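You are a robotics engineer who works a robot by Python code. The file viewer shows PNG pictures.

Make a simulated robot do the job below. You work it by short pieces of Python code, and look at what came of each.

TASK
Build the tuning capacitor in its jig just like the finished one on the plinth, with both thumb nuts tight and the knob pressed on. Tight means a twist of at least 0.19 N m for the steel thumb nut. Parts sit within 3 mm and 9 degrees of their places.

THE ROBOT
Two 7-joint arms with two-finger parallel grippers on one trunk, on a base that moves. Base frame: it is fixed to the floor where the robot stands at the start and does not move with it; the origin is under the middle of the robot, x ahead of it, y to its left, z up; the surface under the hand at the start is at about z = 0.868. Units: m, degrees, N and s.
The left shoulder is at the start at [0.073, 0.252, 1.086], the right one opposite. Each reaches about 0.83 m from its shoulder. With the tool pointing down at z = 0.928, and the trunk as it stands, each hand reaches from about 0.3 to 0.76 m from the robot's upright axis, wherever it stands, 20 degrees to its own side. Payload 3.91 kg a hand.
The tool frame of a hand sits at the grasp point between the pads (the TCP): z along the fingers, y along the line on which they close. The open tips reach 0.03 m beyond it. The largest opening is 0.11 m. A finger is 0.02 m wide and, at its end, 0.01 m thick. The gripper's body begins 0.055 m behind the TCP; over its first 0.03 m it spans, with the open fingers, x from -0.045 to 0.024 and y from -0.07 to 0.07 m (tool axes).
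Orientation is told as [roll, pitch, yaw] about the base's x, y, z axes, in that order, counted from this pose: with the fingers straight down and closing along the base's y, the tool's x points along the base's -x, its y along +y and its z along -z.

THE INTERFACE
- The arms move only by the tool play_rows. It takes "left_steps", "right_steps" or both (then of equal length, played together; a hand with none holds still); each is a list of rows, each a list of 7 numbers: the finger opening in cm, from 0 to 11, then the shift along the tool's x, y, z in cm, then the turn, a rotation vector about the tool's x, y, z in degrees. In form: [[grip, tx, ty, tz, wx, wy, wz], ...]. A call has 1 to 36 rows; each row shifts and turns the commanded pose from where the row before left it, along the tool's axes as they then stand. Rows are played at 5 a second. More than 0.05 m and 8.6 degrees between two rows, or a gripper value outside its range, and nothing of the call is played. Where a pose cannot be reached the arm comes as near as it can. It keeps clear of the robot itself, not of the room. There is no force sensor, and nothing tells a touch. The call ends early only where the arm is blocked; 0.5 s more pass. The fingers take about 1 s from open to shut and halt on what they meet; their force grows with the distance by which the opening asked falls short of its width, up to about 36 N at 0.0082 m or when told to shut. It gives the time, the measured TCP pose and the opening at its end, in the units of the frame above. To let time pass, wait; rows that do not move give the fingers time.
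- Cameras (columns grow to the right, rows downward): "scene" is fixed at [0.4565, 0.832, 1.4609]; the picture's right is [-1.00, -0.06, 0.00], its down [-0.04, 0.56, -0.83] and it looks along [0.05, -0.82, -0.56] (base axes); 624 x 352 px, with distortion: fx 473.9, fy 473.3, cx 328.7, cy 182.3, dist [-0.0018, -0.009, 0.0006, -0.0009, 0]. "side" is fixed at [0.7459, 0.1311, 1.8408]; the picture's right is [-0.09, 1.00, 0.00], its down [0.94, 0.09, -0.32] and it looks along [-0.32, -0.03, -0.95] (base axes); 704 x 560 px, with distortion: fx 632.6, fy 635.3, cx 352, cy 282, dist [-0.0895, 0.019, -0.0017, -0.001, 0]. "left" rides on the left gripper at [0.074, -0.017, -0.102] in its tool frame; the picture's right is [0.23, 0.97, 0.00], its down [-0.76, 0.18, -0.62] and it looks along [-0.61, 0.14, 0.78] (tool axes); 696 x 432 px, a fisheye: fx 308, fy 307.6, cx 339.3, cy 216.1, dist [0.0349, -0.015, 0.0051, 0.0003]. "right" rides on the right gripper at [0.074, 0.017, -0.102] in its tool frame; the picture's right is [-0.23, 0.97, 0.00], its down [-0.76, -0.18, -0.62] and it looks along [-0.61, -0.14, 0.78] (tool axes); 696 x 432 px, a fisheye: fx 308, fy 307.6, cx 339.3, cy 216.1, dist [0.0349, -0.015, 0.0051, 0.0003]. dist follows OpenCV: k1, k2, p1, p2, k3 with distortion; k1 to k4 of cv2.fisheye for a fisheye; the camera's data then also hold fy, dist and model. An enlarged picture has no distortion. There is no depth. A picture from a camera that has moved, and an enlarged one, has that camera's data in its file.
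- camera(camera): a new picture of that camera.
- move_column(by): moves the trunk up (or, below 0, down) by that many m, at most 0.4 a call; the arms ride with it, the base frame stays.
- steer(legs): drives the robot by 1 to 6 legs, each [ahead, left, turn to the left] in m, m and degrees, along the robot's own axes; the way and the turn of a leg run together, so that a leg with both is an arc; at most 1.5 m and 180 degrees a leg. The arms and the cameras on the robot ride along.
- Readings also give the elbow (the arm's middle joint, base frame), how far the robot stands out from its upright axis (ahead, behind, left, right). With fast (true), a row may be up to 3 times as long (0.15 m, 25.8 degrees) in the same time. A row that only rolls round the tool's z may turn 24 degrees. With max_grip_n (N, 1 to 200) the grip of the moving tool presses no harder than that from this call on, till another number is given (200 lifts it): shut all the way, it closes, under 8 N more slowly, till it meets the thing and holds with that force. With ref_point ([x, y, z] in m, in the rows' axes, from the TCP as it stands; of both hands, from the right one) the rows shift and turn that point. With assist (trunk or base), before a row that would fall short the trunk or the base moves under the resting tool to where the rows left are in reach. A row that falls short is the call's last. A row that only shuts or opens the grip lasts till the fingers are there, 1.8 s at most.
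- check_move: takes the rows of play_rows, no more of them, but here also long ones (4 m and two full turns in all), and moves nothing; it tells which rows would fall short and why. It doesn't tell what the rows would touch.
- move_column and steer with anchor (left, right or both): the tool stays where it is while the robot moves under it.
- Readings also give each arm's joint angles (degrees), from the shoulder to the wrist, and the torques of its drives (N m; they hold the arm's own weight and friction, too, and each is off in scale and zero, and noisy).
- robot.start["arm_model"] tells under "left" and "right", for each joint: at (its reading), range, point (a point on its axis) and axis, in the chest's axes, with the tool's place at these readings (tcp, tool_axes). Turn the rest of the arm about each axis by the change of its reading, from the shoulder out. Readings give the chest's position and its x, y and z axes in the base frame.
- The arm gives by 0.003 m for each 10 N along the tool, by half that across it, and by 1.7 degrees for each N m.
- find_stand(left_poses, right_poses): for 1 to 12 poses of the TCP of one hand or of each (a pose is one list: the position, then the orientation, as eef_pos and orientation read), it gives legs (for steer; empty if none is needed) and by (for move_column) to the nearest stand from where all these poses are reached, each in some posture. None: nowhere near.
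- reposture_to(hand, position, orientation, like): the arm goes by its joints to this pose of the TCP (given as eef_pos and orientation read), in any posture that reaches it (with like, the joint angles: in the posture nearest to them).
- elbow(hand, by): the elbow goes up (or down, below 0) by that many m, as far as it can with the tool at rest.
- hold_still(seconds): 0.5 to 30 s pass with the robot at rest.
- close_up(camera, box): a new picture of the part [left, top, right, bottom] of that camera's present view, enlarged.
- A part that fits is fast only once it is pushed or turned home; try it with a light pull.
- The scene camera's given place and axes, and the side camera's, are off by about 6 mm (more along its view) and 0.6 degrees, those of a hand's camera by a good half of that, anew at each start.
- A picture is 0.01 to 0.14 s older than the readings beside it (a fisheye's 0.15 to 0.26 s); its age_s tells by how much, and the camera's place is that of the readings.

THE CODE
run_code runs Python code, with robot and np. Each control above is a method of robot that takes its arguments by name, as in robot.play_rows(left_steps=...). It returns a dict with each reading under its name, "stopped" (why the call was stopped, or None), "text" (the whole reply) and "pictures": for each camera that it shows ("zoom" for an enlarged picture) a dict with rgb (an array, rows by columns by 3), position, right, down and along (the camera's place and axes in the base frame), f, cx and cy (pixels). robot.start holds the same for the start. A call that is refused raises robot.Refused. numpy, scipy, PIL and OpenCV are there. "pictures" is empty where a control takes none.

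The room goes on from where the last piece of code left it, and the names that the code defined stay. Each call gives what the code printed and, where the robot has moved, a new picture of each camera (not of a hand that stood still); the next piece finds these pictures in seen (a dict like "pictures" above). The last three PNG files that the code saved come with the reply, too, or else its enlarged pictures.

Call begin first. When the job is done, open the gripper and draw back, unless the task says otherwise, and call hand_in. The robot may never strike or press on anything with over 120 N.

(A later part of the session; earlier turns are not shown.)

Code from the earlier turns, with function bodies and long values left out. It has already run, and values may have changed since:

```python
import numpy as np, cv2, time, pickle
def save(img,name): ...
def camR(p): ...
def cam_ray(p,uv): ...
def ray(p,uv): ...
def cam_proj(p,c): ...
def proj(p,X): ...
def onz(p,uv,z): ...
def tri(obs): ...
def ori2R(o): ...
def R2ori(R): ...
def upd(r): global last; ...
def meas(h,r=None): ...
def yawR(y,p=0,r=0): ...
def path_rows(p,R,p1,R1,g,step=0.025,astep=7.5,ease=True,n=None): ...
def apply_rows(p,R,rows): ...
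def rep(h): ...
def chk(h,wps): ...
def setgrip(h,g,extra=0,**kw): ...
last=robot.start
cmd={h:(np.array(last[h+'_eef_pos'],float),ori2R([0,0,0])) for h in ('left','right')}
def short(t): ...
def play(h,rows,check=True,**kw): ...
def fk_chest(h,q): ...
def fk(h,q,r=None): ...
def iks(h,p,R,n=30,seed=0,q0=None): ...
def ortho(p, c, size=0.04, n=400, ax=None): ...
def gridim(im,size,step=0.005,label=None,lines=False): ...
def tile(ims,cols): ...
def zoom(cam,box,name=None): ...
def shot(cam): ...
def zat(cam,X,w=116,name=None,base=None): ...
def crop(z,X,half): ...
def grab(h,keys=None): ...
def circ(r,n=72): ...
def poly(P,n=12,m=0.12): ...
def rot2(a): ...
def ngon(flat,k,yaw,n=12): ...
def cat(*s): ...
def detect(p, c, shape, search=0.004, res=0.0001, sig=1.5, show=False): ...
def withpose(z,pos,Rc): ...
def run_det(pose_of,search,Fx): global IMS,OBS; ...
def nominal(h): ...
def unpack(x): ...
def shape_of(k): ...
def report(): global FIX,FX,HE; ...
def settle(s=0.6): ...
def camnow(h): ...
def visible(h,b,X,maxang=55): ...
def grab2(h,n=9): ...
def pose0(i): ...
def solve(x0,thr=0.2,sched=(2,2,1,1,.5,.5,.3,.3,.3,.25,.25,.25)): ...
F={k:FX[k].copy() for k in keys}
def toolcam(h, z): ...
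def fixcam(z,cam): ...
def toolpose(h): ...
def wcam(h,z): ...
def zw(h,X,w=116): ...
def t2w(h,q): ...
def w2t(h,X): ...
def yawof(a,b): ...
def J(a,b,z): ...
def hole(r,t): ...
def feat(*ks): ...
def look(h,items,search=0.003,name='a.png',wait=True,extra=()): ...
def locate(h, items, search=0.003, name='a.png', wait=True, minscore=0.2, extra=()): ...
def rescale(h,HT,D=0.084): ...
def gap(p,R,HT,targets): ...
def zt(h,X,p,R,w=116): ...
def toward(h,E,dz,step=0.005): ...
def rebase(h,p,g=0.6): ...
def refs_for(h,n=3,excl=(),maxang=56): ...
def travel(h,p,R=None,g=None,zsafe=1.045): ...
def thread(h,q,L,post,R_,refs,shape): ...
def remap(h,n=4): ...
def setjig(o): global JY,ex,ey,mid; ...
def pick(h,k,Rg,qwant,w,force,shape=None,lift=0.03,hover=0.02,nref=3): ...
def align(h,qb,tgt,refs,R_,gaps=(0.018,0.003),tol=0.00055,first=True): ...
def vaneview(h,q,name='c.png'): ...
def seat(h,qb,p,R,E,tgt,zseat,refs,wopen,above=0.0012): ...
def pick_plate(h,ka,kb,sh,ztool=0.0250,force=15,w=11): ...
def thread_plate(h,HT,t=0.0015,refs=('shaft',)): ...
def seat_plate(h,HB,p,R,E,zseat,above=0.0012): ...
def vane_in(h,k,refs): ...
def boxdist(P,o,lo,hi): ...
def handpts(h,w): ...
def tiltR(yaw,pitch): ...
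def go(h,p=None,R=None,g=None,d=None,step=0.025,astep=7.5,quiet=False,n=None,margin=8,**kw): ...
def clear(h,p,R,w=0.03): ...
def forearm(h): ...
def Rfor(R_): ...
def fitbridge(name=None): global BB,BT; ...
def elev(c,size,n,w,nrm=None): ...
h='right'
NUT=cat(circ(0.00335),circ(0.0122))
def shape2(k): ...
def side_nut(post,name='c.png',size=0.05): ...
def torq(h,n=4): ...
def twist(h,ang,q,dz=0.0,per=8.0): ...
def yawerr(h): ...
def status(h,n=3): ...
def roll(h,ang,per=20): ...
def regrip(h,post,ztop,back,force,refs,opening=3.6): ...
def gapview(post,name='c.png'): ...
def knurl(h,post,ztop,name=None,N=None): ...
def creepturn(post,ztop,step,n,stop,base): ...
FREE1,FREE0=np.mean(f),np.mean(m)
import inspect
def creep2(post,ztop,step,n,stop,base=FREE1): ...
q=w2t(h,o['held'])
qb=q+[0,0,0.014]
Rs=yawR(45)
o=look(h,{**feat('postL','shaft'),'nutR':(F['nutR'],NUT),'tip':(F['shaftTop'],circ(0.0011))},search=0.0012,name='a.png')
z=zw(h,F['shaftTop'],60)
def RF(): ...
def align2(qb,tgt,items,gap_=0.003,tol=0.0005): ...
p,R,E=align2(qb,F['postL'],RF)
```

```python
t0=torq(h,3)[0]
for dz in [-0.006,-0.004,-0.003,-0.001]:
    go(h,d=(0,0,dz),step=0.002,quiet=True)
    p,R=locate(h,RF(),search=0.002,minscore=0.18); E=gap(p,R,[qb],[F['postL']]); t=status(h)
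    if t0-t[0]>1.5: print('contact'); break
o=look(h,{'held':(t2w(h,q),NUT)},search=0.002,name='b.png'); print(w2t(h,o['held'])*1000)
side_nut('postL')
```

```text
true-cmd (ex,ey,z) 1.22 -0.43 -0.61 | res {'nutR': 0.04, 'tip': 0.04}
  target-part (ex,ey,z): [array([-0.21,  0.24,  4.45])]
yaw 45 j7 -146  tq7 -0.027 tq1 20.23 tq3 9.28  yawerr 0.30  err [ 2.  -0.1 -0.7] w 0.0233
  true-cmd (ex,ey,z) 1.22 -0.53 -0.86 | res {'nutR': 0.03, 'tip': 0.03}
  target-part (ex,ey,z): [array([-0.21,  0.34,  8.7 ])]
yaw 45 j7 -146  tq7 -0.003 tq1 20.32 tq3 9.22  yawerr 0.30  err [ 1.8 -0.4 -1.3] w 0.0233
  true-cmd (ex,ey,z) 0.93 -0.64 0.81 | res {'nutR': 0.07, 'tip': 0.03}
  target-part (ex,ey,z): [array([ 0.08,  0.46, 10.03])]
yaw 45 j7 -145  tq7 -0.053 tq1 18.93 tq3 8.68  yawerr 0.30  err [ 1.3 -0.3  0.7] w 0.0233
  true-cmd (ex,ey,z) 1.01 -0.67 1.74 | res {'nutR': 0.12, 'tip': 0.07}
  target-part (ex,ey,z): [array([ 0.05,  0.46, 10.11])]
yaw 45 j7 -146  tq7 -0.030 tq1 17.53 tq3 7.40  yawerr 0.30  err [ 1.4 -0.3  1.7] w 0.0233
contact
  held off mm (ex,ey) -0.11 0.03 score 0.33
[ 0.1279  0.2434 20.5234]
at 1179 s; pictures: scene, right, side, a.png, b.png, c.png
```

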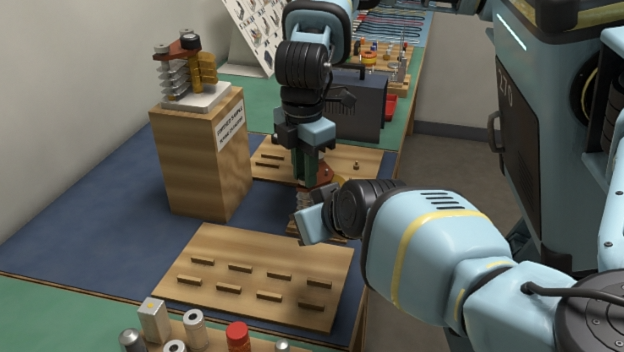

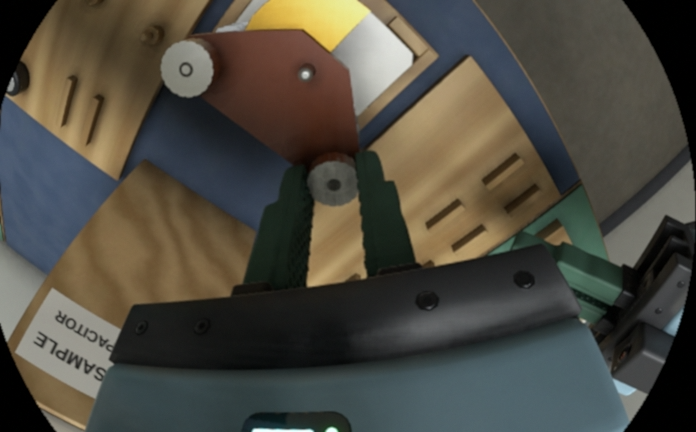

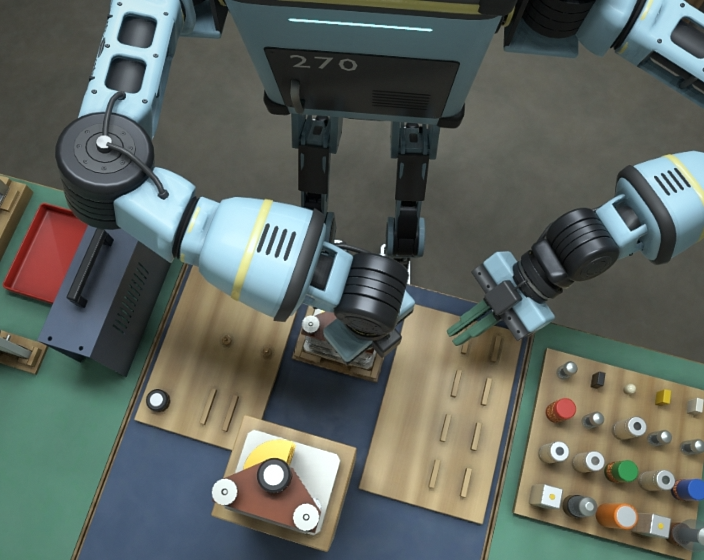

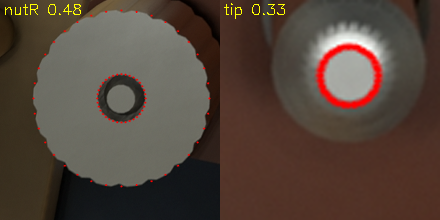

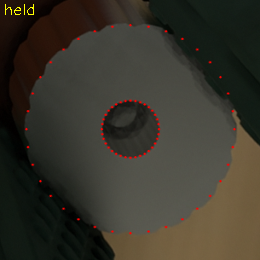

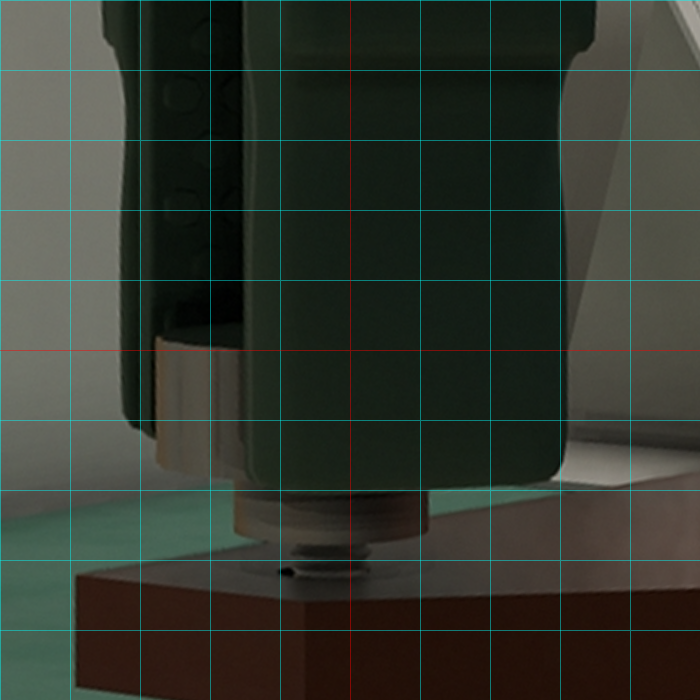

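```python
q=w2t(h,o['held'])
cl=[min(clear(h,cmd[h][0]-[0,0,0.003],yawR(y),0.036)) for y in range(45,-270,-15)]; print(np.round(cl))
r=robot.check_move(right_steps=[[0,0,0,0,0,0,20]]*15); print(r['text'][:400])
if min(cl)>15:
    for i in range(4):
        r=twist(h,75,q,0.00015); print(r['stopped']); status(h,2)
    gapview('postL')
```

```text
[85 93 93 93 93 93 93 88 83 83 85 82 74 60 53 51 55 63 76 88 83]
every row is in reach
None
yaw -30 j7 -71  tq7 0.010 tq1 18.81 tq3 8.12  yawerr 0.10  err [ 1.8 -0.1  1.6] w 0.0233
None
yaw -105 j7 2  tq7 0.015 tq1 17.84 tq3 7.01  yawerr -0.00  err [ 1.8 -0.4  1.5] w 0.0233
None
yaw -180 j7 75  tq7 0.015 tq1 17.16 tq3 6.38  yawerr 0.20  err [ 1.4 -0.9  2.3] w 0.0233
None
yaw 105 j7 144  tq7 -0.005 tq1 17.60 tq3 5.72  yawerr 0.50  err [ 1.3 -0.7  2.2] w 0.0233
at 1192 s; pictures: scene, right, side, c.png
```

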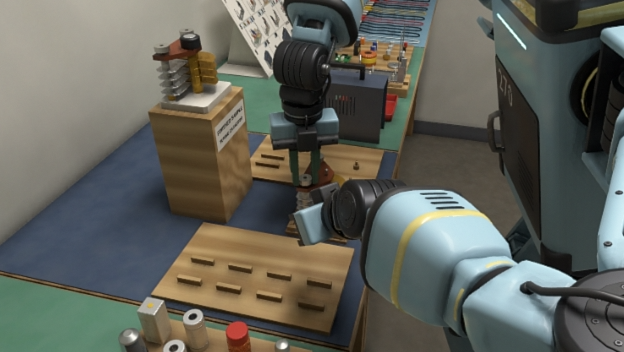

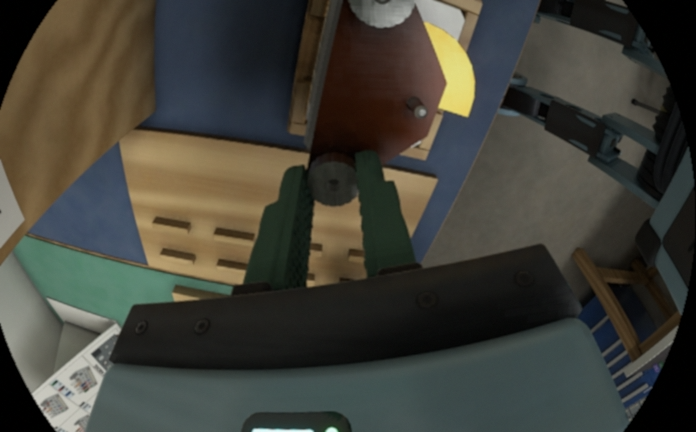

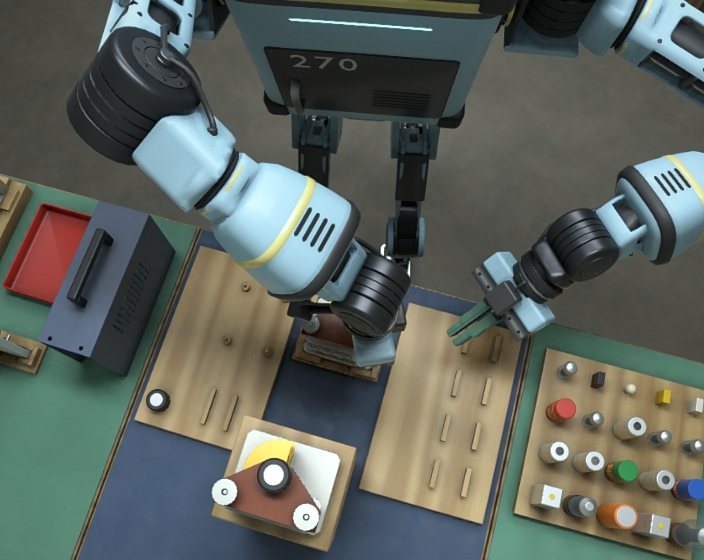

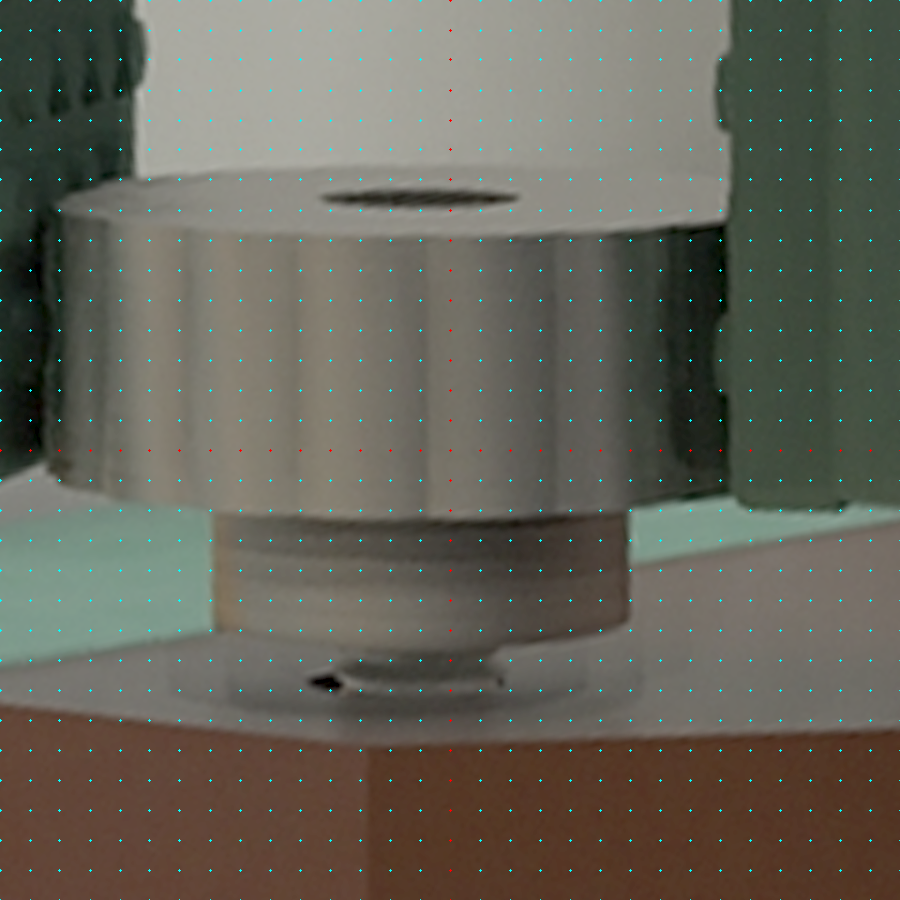

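```python
def regrip2(post,ztop,back,force,items,opening=3.6):
    setgrip(h,opening,max_grip_n=200)
    roll(h,-back)
    p,R=locate(h,items(),search=0.003,minscore=0.18,name=None); rebase(h,p,0.8)
    T=np.r_[F[post][:2],ztop+0.0205]
    go(h,T,step=0.002,quiet=True)
    for it in range(3):
        o=look(h,{'nut':(np.r_[F[post][:2],ztop],NUT)},search=0.003,name='b.png'); qq=w2t(h,o['nut'])
        if np.hypot(*qq[:2])<0.0007 or it==2: break
        go(h,np.r_[cmd[h][0][:2]+0.7*(o['nut']-cmd[h][0])[:2],T[2]],quiet=True)
    print('  nut in tool',qq*1000)
    setgrip(h,0,extra=1,max_grip_n=force)
    o=look(h,{'nut':(np.r_[F[post][:2],ztop],NUT)},search=0.003,name=None); qq=w2t(h,o['nut']); print('  gripped',qq*1000)
    return qq
forearm(h)
q=regrip2('postL',0.9782,300,14,RF); status(h,2); forearm(h)
for i in range(4):
    r=twist(h,75,q,0.0002); print(r['stopped'],'first tq %.2f'%r['right_joint torques'][6],end=' '); status(h,2)
gapview('postL')
```

```text
forearm clearance box 272 plinth 100 elbow [ 0.4202 -0.1042  1.3583] [132.1, -6.3, -131.3, 85.5, -51.8, 53.8, 144.0]
right width 0.036
  true-cmd (ex,ey,z) 1.41 -0.66 0.20 | res {'nutR': 0.03, 'tip': 0.03}
  nut off mm (ex,ey) 0.09 0.43 score 0.30
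  nut in tool [-0.3667  0.1347 20.5009]
right width 0.024
  nut off mm (ex,ey) 0.49 0.81 score 0.31
  gripped [-0.9095  0.0202 20.5017]
yaw 45 j7 -146  tq7 -0.030 tq1 19.93 tq3 9.04  yawerr 0.20  err [ 1.1 -0.9  0.1] w 0.024
  forearm clearance box 168 plinth 99 elbow [ 0.4502 -0.1583  1.2593] [112.7, 4.3, -105.4, 85.7, -81.3, 75.9, -145.5]
None first tq -0.01 yaw -30 j7 -71  tq7 -0.080 tq1 19.23 tq3 10.09  yawerr 0.30  err [-0.3 -1.8 -0.3] w 0.0236
None first tq 0.05 yaw -105 j7 2  tq7 0.015 tq1 20.13 tq3 9.10  yawerr 0.10  err [-0.8 -0.1  1.5] w 0.0236
None first tq 0.07 yaw -180 j7 75  tq7 0.020 tq1 20.50 tq3 9.79  yawerr 0.00  err [ 0.1 -0.9  1.2] w 0.0236
None first tq 0.02 yaw 105 j7 145  tq7 -0.070 tq1 19.01 tq3 6.35  yawerr 0.20  err [-0.3 -0.4  1.1] w 0.0236
at 1214 s; pictures: scene, side, b.png, c.png
```

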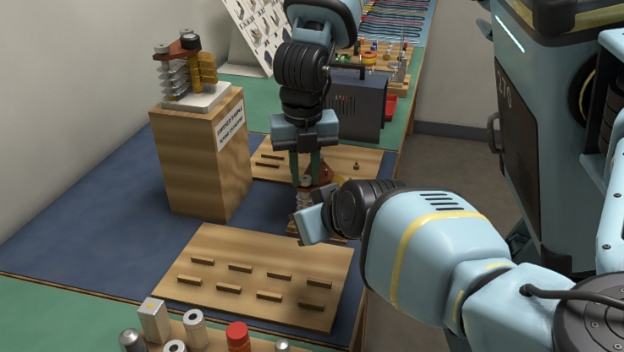

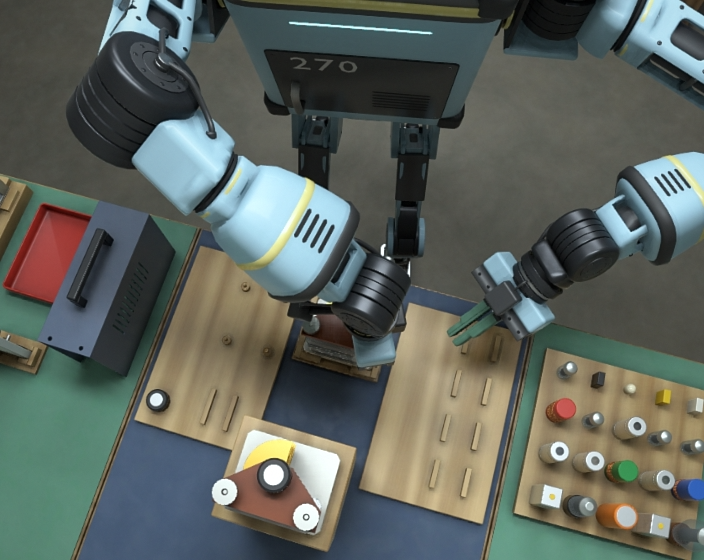

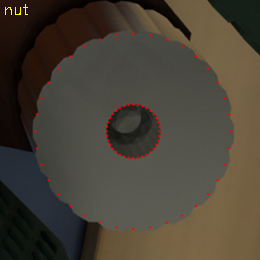

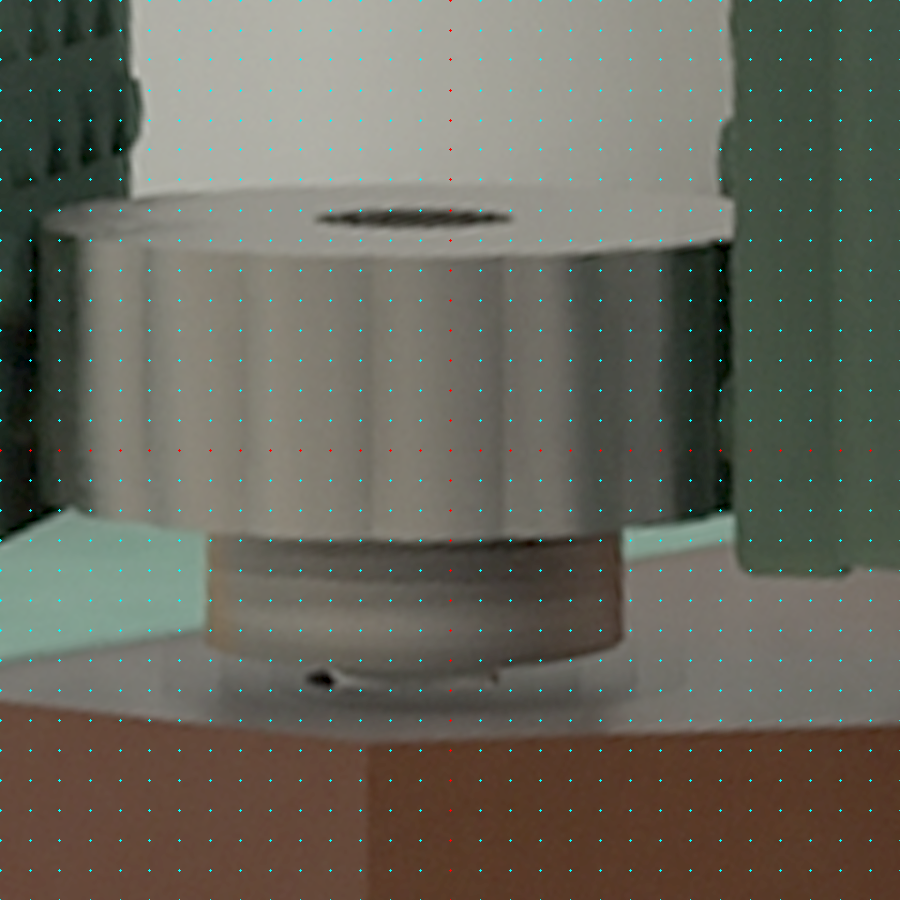

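```python
def stroke(post,ztop,force=14,n=4):
    global q
    q=regrip2(post,ztop,300,force,RF); status(h,2)
    for i in range(n):
        r=twist(h,75,q,0.0002); print(r['stopped'],'first tq %.2f'%r['right_joint torques'][6],end=' '); status(h,2)
    gapview(post)
stroke('postL',0.9779)
```

```text
right width 0.0357
  true-cmd (ex,ey,z) -0.62 -0.63 0.31 | res {'nutR': 0.17, 'tip': 0.14}
  nut off mm (ex,ey) 0.71 0.03 score 0.32
  nut off mm (ex,ey) 0.06 -0.18 score 0.32
  nut in tool [ 0.3714  0.1728 20.5014]
right width 0.024
  nut off mm (ex,ey) 0.12 -0.21 score 0.33
  gripped [ 0.3338  0.1054 20.5018]
yaw 45 j7 -146  tq7 -0.045 tq1 19.52 tq3 9.19  yawerr 0.30  err [0.1 1.  1.4] w 0.024
None first tq -0.01 yaw -30 j7 -71  tq7 -0.085 tq1 20.34 tq3 8.95  yawerr 0.20  err [0.  0.3 0.3] w 0.0232
None first tq 0.03 yaw -105 j7 3  tq7 0.045 tq1 21.40 tq3 9.44  yawerr 0.30  err [0.8 0.5 0.4] w 0.0232
None first tq -0.02 yaw 180 j7 76  tq7 -0.045 tq1 21.47 tq3 8.64  yawerr 0.50  err [ 0.9 -0.1  0.4] w 0.0232
None first tq 0.00 yaw 105 j7 146  tq7 -0.065 tq1 21.19 tq3 8.01  yawerr 0.40  err [ 0.5 -0.4  0.5] w 0.0232
at 1238 s; pictures: scene, side, b.png, c.png
```

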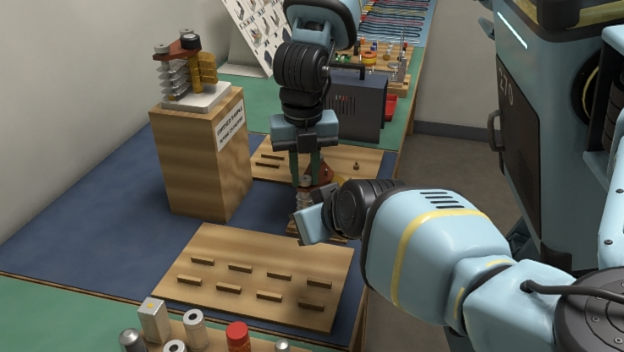

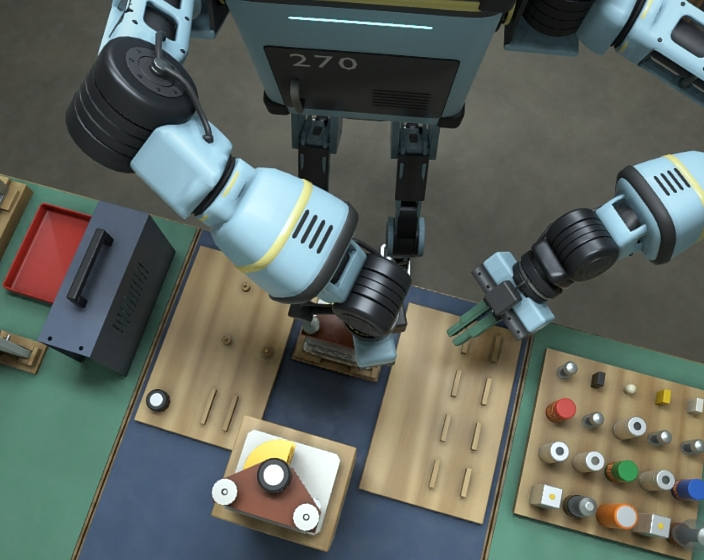

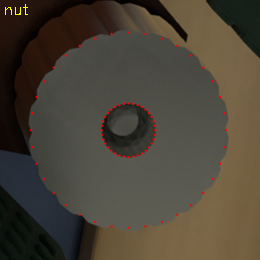

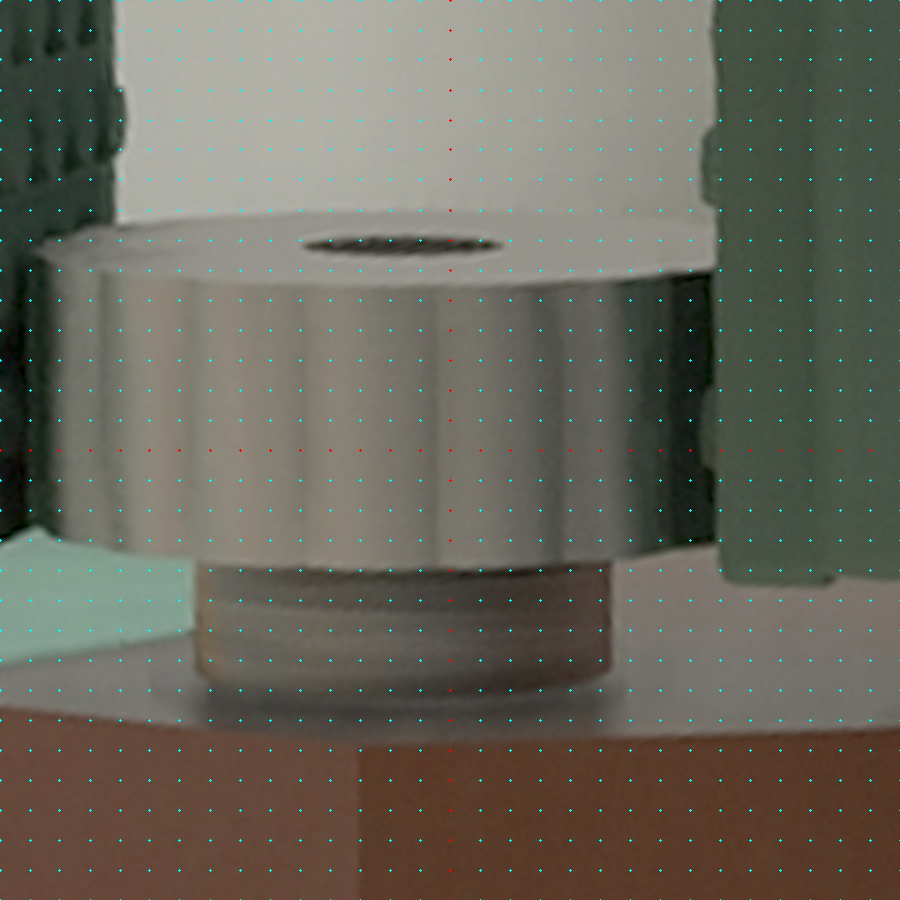

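```python
q=regrip2('postL',0.9766,300,14,RF); status(h,2)
TT=[]
for i in range(10):
    r=twist(h,30,q,0.00008); TT.append(r['right_joint torques'][6]); print(30*(i+1),r['stopped'],'first tq %.2f tq1 %.1f'%(TT[-1],r['right_joint torques'][0]))
    if len(TT)>1 and np.mean(TT[-2:])>0.17: break
status(h,2); gapview('postL')
```

```text
right width 0.0363
  true-cmd (ex,ey,z) 0.56 -0.08 1.27 | res {'nutR': 0.2, 'tip': 0.18}
  nut off mm (ex,ey) 0.36 0.16 score 0.35
  nut in tool [-0.3012 -0.2763 20.4997]
right width 0.0243
  nut off mm (ex,ey) 0.01 0.29 score 0.35
  gripped [-0.2063  0.0881 20.5008]
yaw 45 j7 -146  tq7 -0.030 tq1 19.85 tq3 9.26  yawerr 0.10  err [0.8 0.5 1.4] w 0.0242
30 None first tq 0.07 tq1 20.0
60 None first tq 0.04 tq1 19.2
90 None first tq 0.00 tq1 20.1
120 None first tq 0.03 tq1 20.3
150 None first tq 0.08 tq1 20.3
180 None first tq -0.07 tq1 19.9
210 None first tq 0.06 tq1 20.8
240 None first tq 0.05 tq1 20.3
270 None first tq -0.12 tq1 18.1
300 None first tq 0.02 tq1 19.5
yaw 105 j7 146  tq7 -0.005 tq1 18.63 tq3 8.06  yawerr 0.40  err [ 1.3 -0.6  1.8] w 0.0232
at 1259 s; pictures: scene, side, b.png, c.png
```

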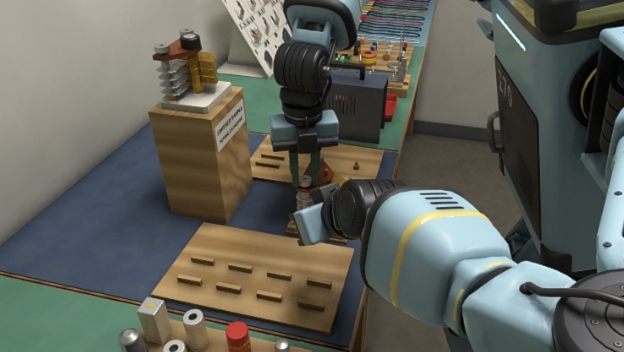

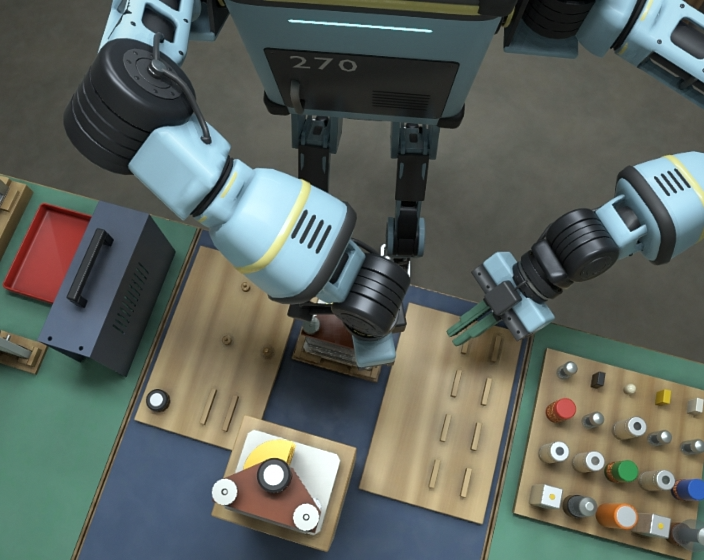

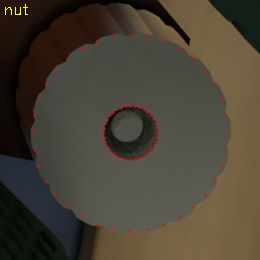

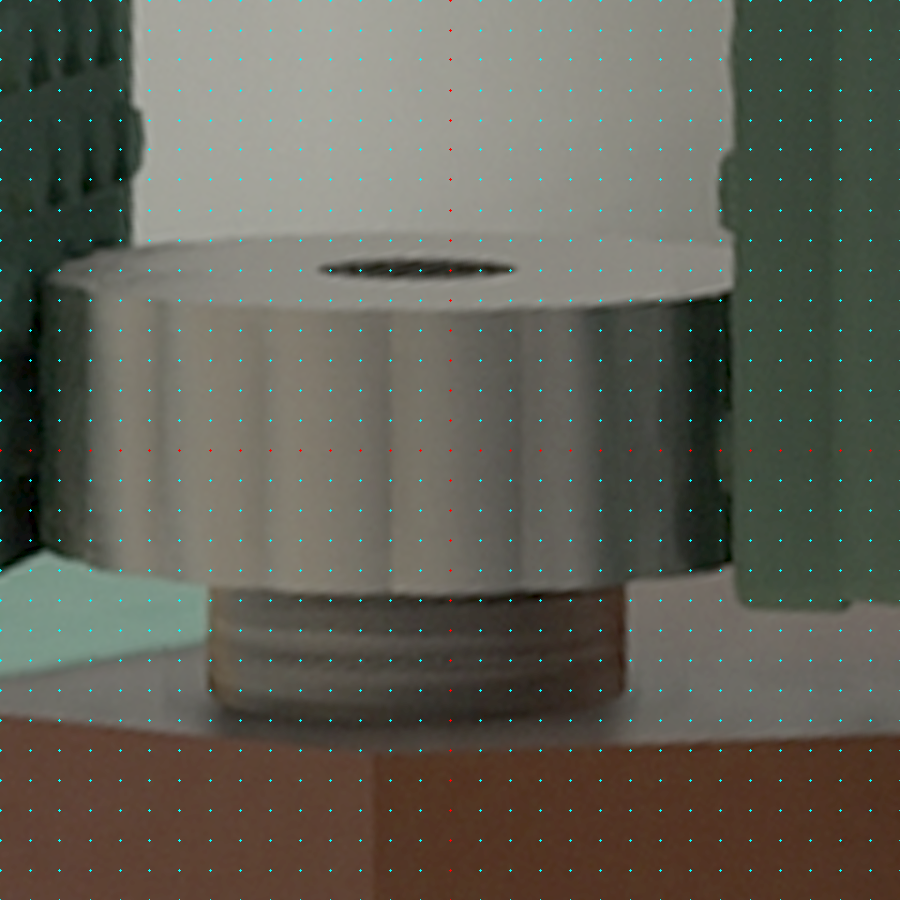

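```python
q=regrip2('postL',0.9762,300,34,RF); status(h,2)
def creep3(post,ztop,step,n,stop,base=FREE1,k=4):
    ph0=knurl(h,post,ztop,N=18)[0]; tot=0; hand=0; T=[]
    for i in range(n):
        r=twist(h,step,q,step/360*0.0007); hand+=step; t0=r[h+'_joint torques'][6]; ye=yawerr(h); T.append(t0-base)
        t1=settle(0.5)[h+'_joint torques'][6]
        ph,a=knurl(h,post,ztop,N=18); dd=(ph0-ph+8)%20-8; tot+=dd; ph0=ph
        print('hand %3.0f nut %5.1f (d %.1f amp %.0f) tq first %.2f then %.2f yawerr %.2f -> %.2f tq1 %.2f'%(hand,tot,dd,a,t0-base,t1-base,ye,yawerr(h),last[h+'_joint torques'][0]))
        if len(T)>=k and np.mean(T[-k:])>stop: break
    return T
T=creep3('postL',0.9762,8,20,0.2); status(h,2); gapview('postL')
```

```text
right width 0.0363
  true-cmd (ex,ey,z) 0.10 -0.33 1.35 | res {'nutR': 0.18, 'tip': 0.13}
  nut off mm (ex,ey) -0.31 0.42 score 0.34
  nut in tool [-0.1027  0.386  20.5028]
right width 0.0235
  nut off mm (ex,ey) -0.04 0.19 score 0.34
  gripped [-0.0984  0.0397 20.5007]
yaw 45 j7 -146  tq7 -0.065 tq1 19.80 tq3 9.57  yawerr 0.20  err [ 1.3 -0.1 -0.1] w 0.0235
hand   8 nut   7.8 (d 7.8 amp 79) tq first 0.01 then -0.08 yawerr -0.00 -> -0.00 tq1 20.09
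hand  16 nut  16.0 (d 8.2 amp 76) tq first 0.00 then -0.03 yawerr 0.30 -> 0.30 tq1 19.64
hand  24 nut  24.0 (d 8.0 amp 80) tq first 0.03 then -0.05 yawerr 0.20 -> 0.20 tq1 20.82
hand  32 nut  31.7 (d 7.7 amp 78) tq first 0.05 then 0.01 yawerr -0.00 -> -0.00 tq1 20.24
hand  40 nut  40.1 (d 8.4 amp 79) tq first 0.08 then -0.01 yawerr 0.40 -> 0.40 tq1 20.12
hand  48 nut  48.0 (d 7.9 amp 79) tq first 0.08 then 0.06 yawerr 0.30 -> 0.30 tq1 19.92
hand  56 nut  56.1 (d 8.0 amp 80) tq first 0.04 then 0.01 yawerr 0.30 -> 0.30 tq1 20.68
hand  64 nut  64.0 (d 7.9 amp 78) tq first 0.09 then -0.01 yawerr 0.30 -> 0.40 tq1 20.16
hand  72 nut  72.3 (d 8.3 amp 76) tq first 0.00 then -0.07 yawerr 0.30 -> 0.40 tq1 20.30
hand  80 nut  79.9 (d 7.7 amp 77) tq first 0.10 then -0.05 yawerr 0.30 -> 0.30 tq1 20.22
hand  88 nut  88.2 (d 8.3 amp 65) tq first 0.12 then 0.06 yawerr 0.30 -> 0.40 tq1 20.68
hand  96 nut  96.1 (d 7.9 amp 79) tq first 0.03 then 0.02 yawerr 0.40 -> 0.60 tq1 20.65
hand 104 nut 103.3 (d 7.2 amp 77) tq first 0.11 then 0.08 yawerr -0.00 -> -0.00 tq1 20.12
hand 112 nut 111.3 (d 8.0 amp 76) tq first 0.09 then 0.04 yawerr 0.20 -> 0.20 tq1 20.28
hand 120 nut 119.7 (d 8.4 amp 72) tq first 0.04 then -0.03 yawerr 0.30 -> 0.40 tq1 19.31
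hand 128 nut 127.2 (d 7.6 amp 72) tq first 0.16 then -0.03 yawerr 0.20 -> 0.40 tq1 19.31
hand 136 nut 135.1 (d 7.9 amp 74) tq first 0.04 then 0.10 yawerr 0.30 -> 0.30 tq1 20.30
hand 144 nut 136.9 (d 1.8 amp 80) tq first -0.04 then -0.09 yawerr 0.40 -> 0.50 tq1 20.03
hand 152 nut 140.9 (d 4.0 amp 89) tq first 0.04 then 0.04 yawerr -0.00 -> -0.00 tq1 19.75
hand 160 nut 148.6 (d 7.7 amp 92) tq first 0.05 then -0.08 yawerr 0.20 -> 0.20 tq1 19.72
yaw -115 j7 13  tq7 -0.070 tq1 19.52 tq3 8.61  yawerr 0.20  err [ 0.6  1.2 -0.5] w 0.0229
at 1289 s; pictures: scene, right, side, b.png, c.png
```

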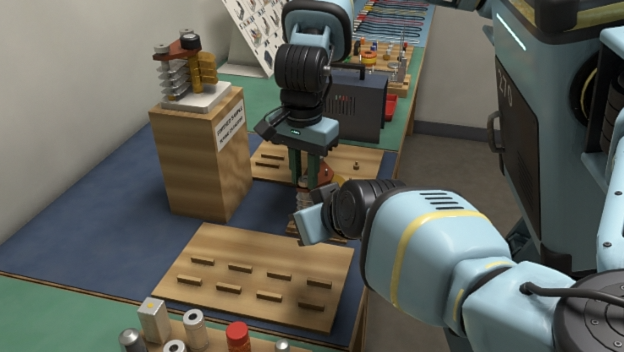

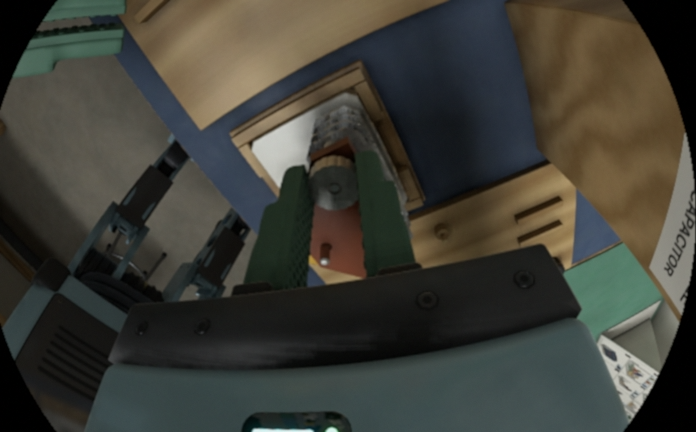

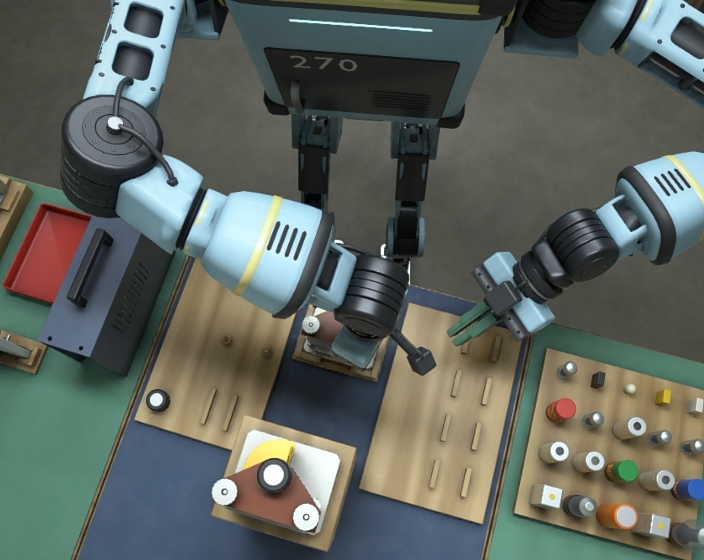

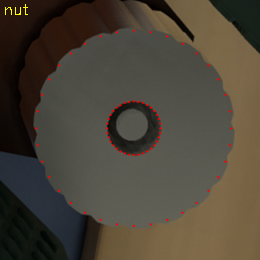

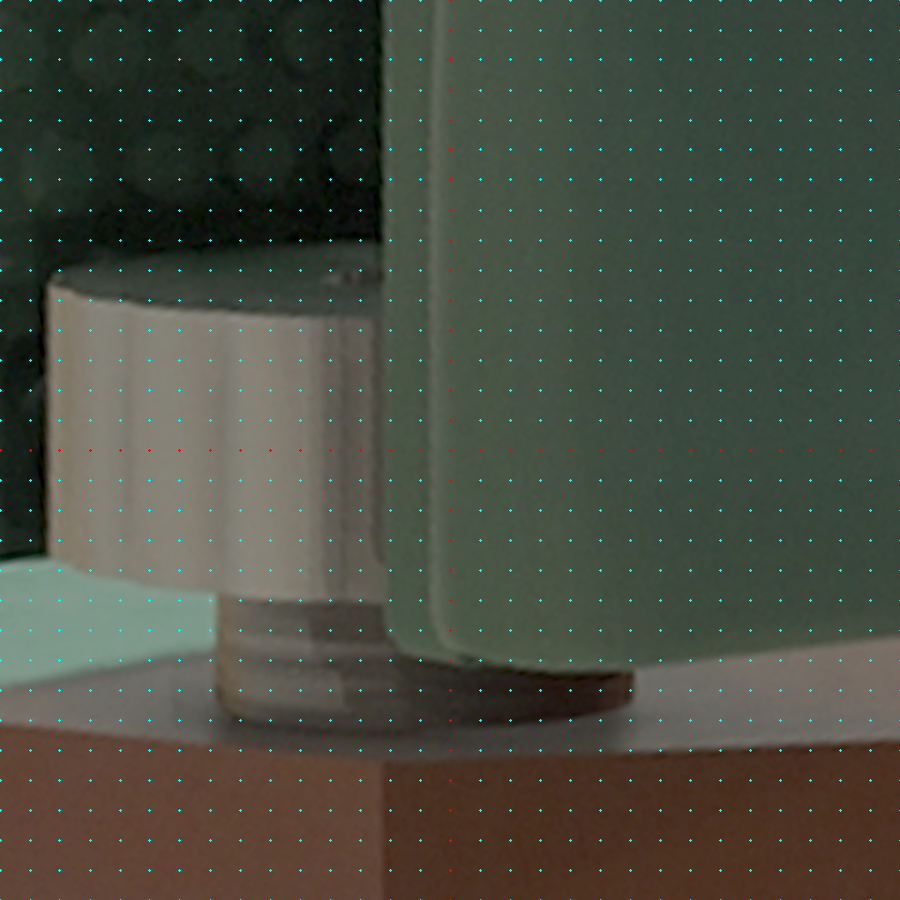

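```python
o=look(h,{'nut':(np.r_[F['postL'][:2],0.976],NUT)},search=0.003,name='b.png'); q=w2t(h,o['nut']); print(q*1000)
T=creep3('postL',0.976,8,16,0.29); status(h,2); gapview('postL')
```

```text
nut off mm (ex,ey) -0.42 -1.55 score 0.27
[-1.8484  0.0611 20.3856]
hand   8 nut   7.4 (d 7.4 amp 89) tq first 0.01 then 0.01 yawerr -0.00 -> 0.10 tq1 19.69
hand  16 nut  15.4 (d 8.0 amp 88) tq first 0.08 then 0.02 yawerr -0.20 -> 0.10 tq1 19.85
hand  24 nut  23.5 (d 8.1 amp 88) tq first 0.08 then 0.02 yawerr 0.20 -> 0.30 tq1 19.12
hand  32 nut  31.3 (d 7.8 amp 86) tq first 0.02 then -0.01 yawerr 0.10 -> 0.20 tq1 19.36
hand  40 nut  38.8 (d 7.5 amp 86) tq first 0.11 then 0.12 yawerr -0.10 -> -0.00 tq1 19.68
hand  48 nut  47.3 (d 8.5 amp 88) tq first 0.05 then 0.01 yawerr 0.10 -> 0.40 tq1 19.56
hand  56 nut  55.1 (d 7.8 amp 88) tq first 0.09 then 0.01 yawerr -0.00 -> 0.10 tq1 20.83
hand  64 nut  63.2 (d 8.1 amp 86) tq first 0.06 then 0.11 yawerr 0.20 -> 0.40 tq1 20.20
hand  72 nut  70.9 (d 7.6 amp 88) tq first 0.00 then -0.01 yawerr 0.10 -> 0.20 tq1 19.72
hand  80 nut  78.9 (d 8.0 amp 87) tq first 0.11 then 0.07 yawerr -0.00 -> 0.10 tq1 19.18
hand  88 nut  87.0 (d 8.1 amp 91) tq first 0.08 then 0.06 yawerr -0.10 -> 0.20 tq1 19.85
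hand  96 nut  94.9 (d 7.9 amp 90) tq first 0.14 then 0.09 yawerr -0.10 -> 0.30 tq1 19.40
hand 104 nut 102.8 (d 7.9 amp 88) tq first 0.12 then 0.01 yawerr 0.00 -> 0.20 tq1 20.38
hand 112 nut 110.6 (d 7.8 amp 84) tq first 0.09 then 0.07 yawerr 0.20 -> 0.20 tq1 19.93
hand 120 nut 118.6 (d 8.0 amp 91) tq first 0.12 then 0.05 yawerr 0.10 -> 0.20 tq1 20.06
hand 128 nut 126.6 (d 8.0 amp 88) tq first 0.11 then 0.07 yawerr 0.30 -> 0.30 tq1 20.30
yaw 117 j7 136  tq7 0.035 tq1 20.33 tq3 6.88  yawerr 0.30  err [0.1 1.6 0.8] w 0.0229
at 1308 s; pictures: scene, right, side, b.png, c.png
```

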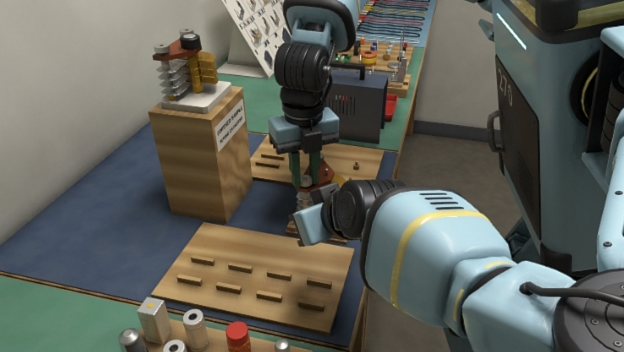

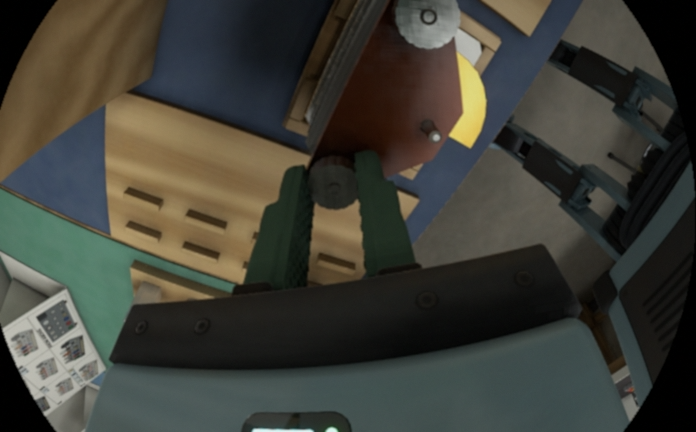

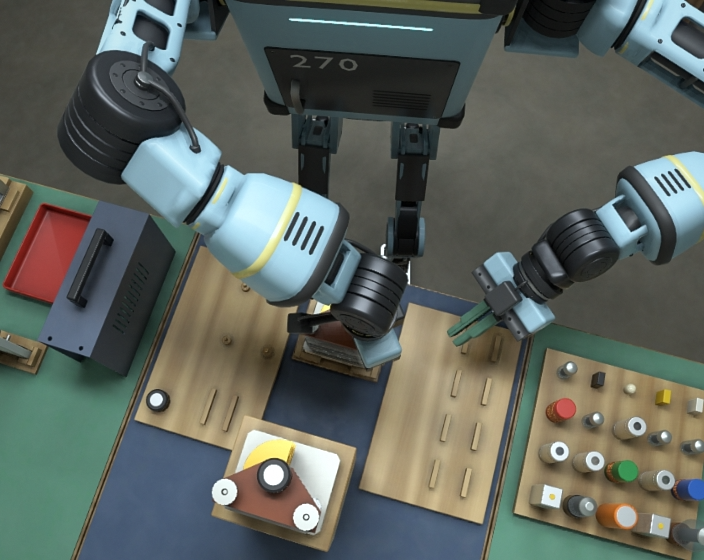

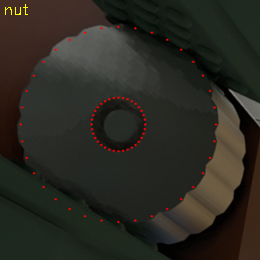

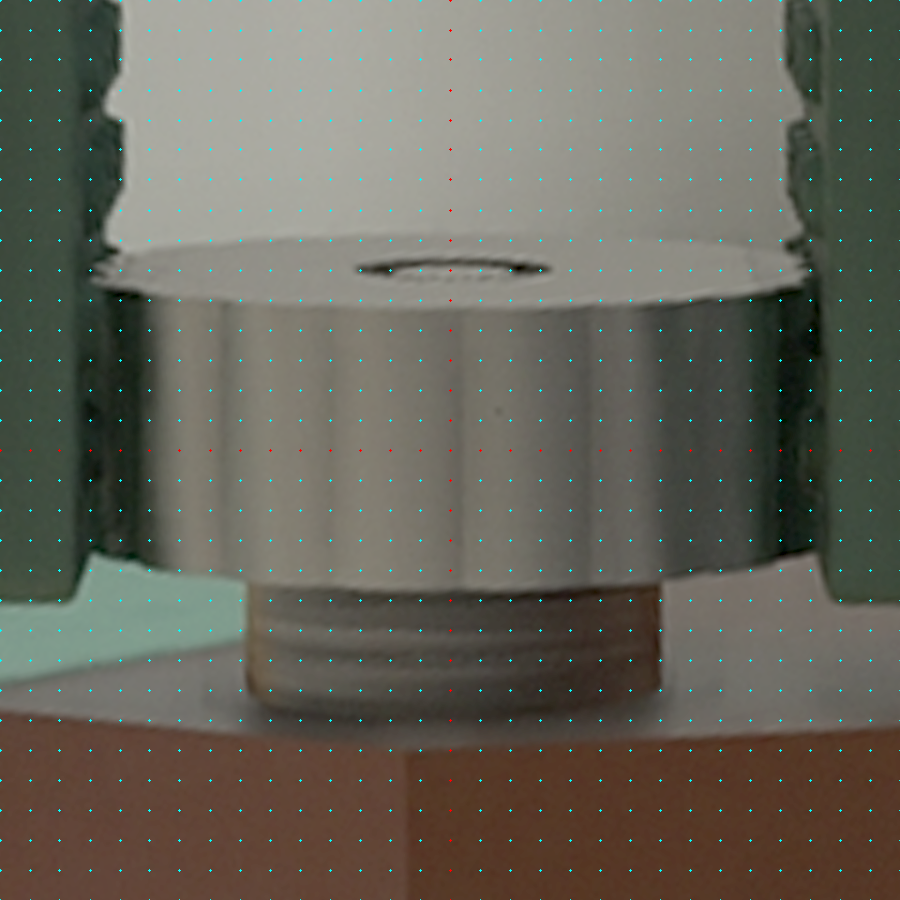

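```python
q=regrip2('postL',0.9762,288,34,RF); status(h,2); gapview('postL','a.png')
T=creep3('postL',0.9761,8,22,0.28); status(h,2); gapview('postL')
```

```text
right width 0.0358
  true-cmd (ex,ey,z) 0.01 0.10 0.41 | res {'nutR': 0.12, 'tip': 0.11}
  nut off mm (ex,ey) -0.21 -0.39 score 0.38
  nut in tool [ 0.4047 -0.1152 20.5005]
right width 0.0229
  nut off mm (ex,ey) -0.46 -0.24 score 0.36
  gripped [ 0.4203  0.1756 20.5015]
yaw 45 j7 -146  tq7 -0.020 tq1 19.55 tq3 9.32  yawerr 0.20  err [-0.4  0.4 -0.1] w 0.0229
hand   8 nut   7.9 (d 7.9 amp 78) tq first 0.10 then 0.03 yawerr 0.10 -> 0.10 tq1 19.73
hand  16 nut  15.8 (d 7.9 amp 77) tq first 0.17 then 0.00 yawerr -0.10 -> 0.10 tq1 19.59
hand  24 nut  24.0 (d 8.2 amp 79) tq first 0.15 then -0.01 yawerr 0.10 -> 0.20 tq1 19.88
hand  32 nut  31.8 (d 7.8 amp 79) tq first 0.14 then 0.08 yawerr -0.20 -> -0.10 tq1 19.95
hand  40 nut  40.0 (d 8.2 amp 77) tq first 0.15 then 0.02 yawerr -0.00 -> 0.10 tq1 19.46
hand  48 nut  47.8 (d 7.9 amp 79) tq first 0.15 then 0.07 yawerr 0.10 -> 0.00 tq1 20.05
hand  56 nut  56.0 (d 8.2 amp 78) tq first 0.14 then -0.03 yawerr 0.10 -> 0.20 tq1 19.80
hand  64 nut  63.9 (d 7.9 amp 77) tq first 0.21 then 0.01 yawerr -0.00 -> 0.10 tq1 20.02
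hand  72 nut  68.2 (d 4.3 amp 83) tq first 0.38 then 0.37 yawerr -0.30 -> -0.30 tq1 19.63
hand  80 nut  68.3 (d 0.2 amp 74) tq first 0.38 then 0.36 yawerr -0.20 -> -0.20 tq1 19.95
yaw -35 j7 -66  tq7 0.260 tq1 19.86 tq3 9.12  yawerr -0.10  err [1.2 0.1 0.1] w 0.0235
at 1327 s; pictures: scene, right, side, b.png, a.png, c.png
```

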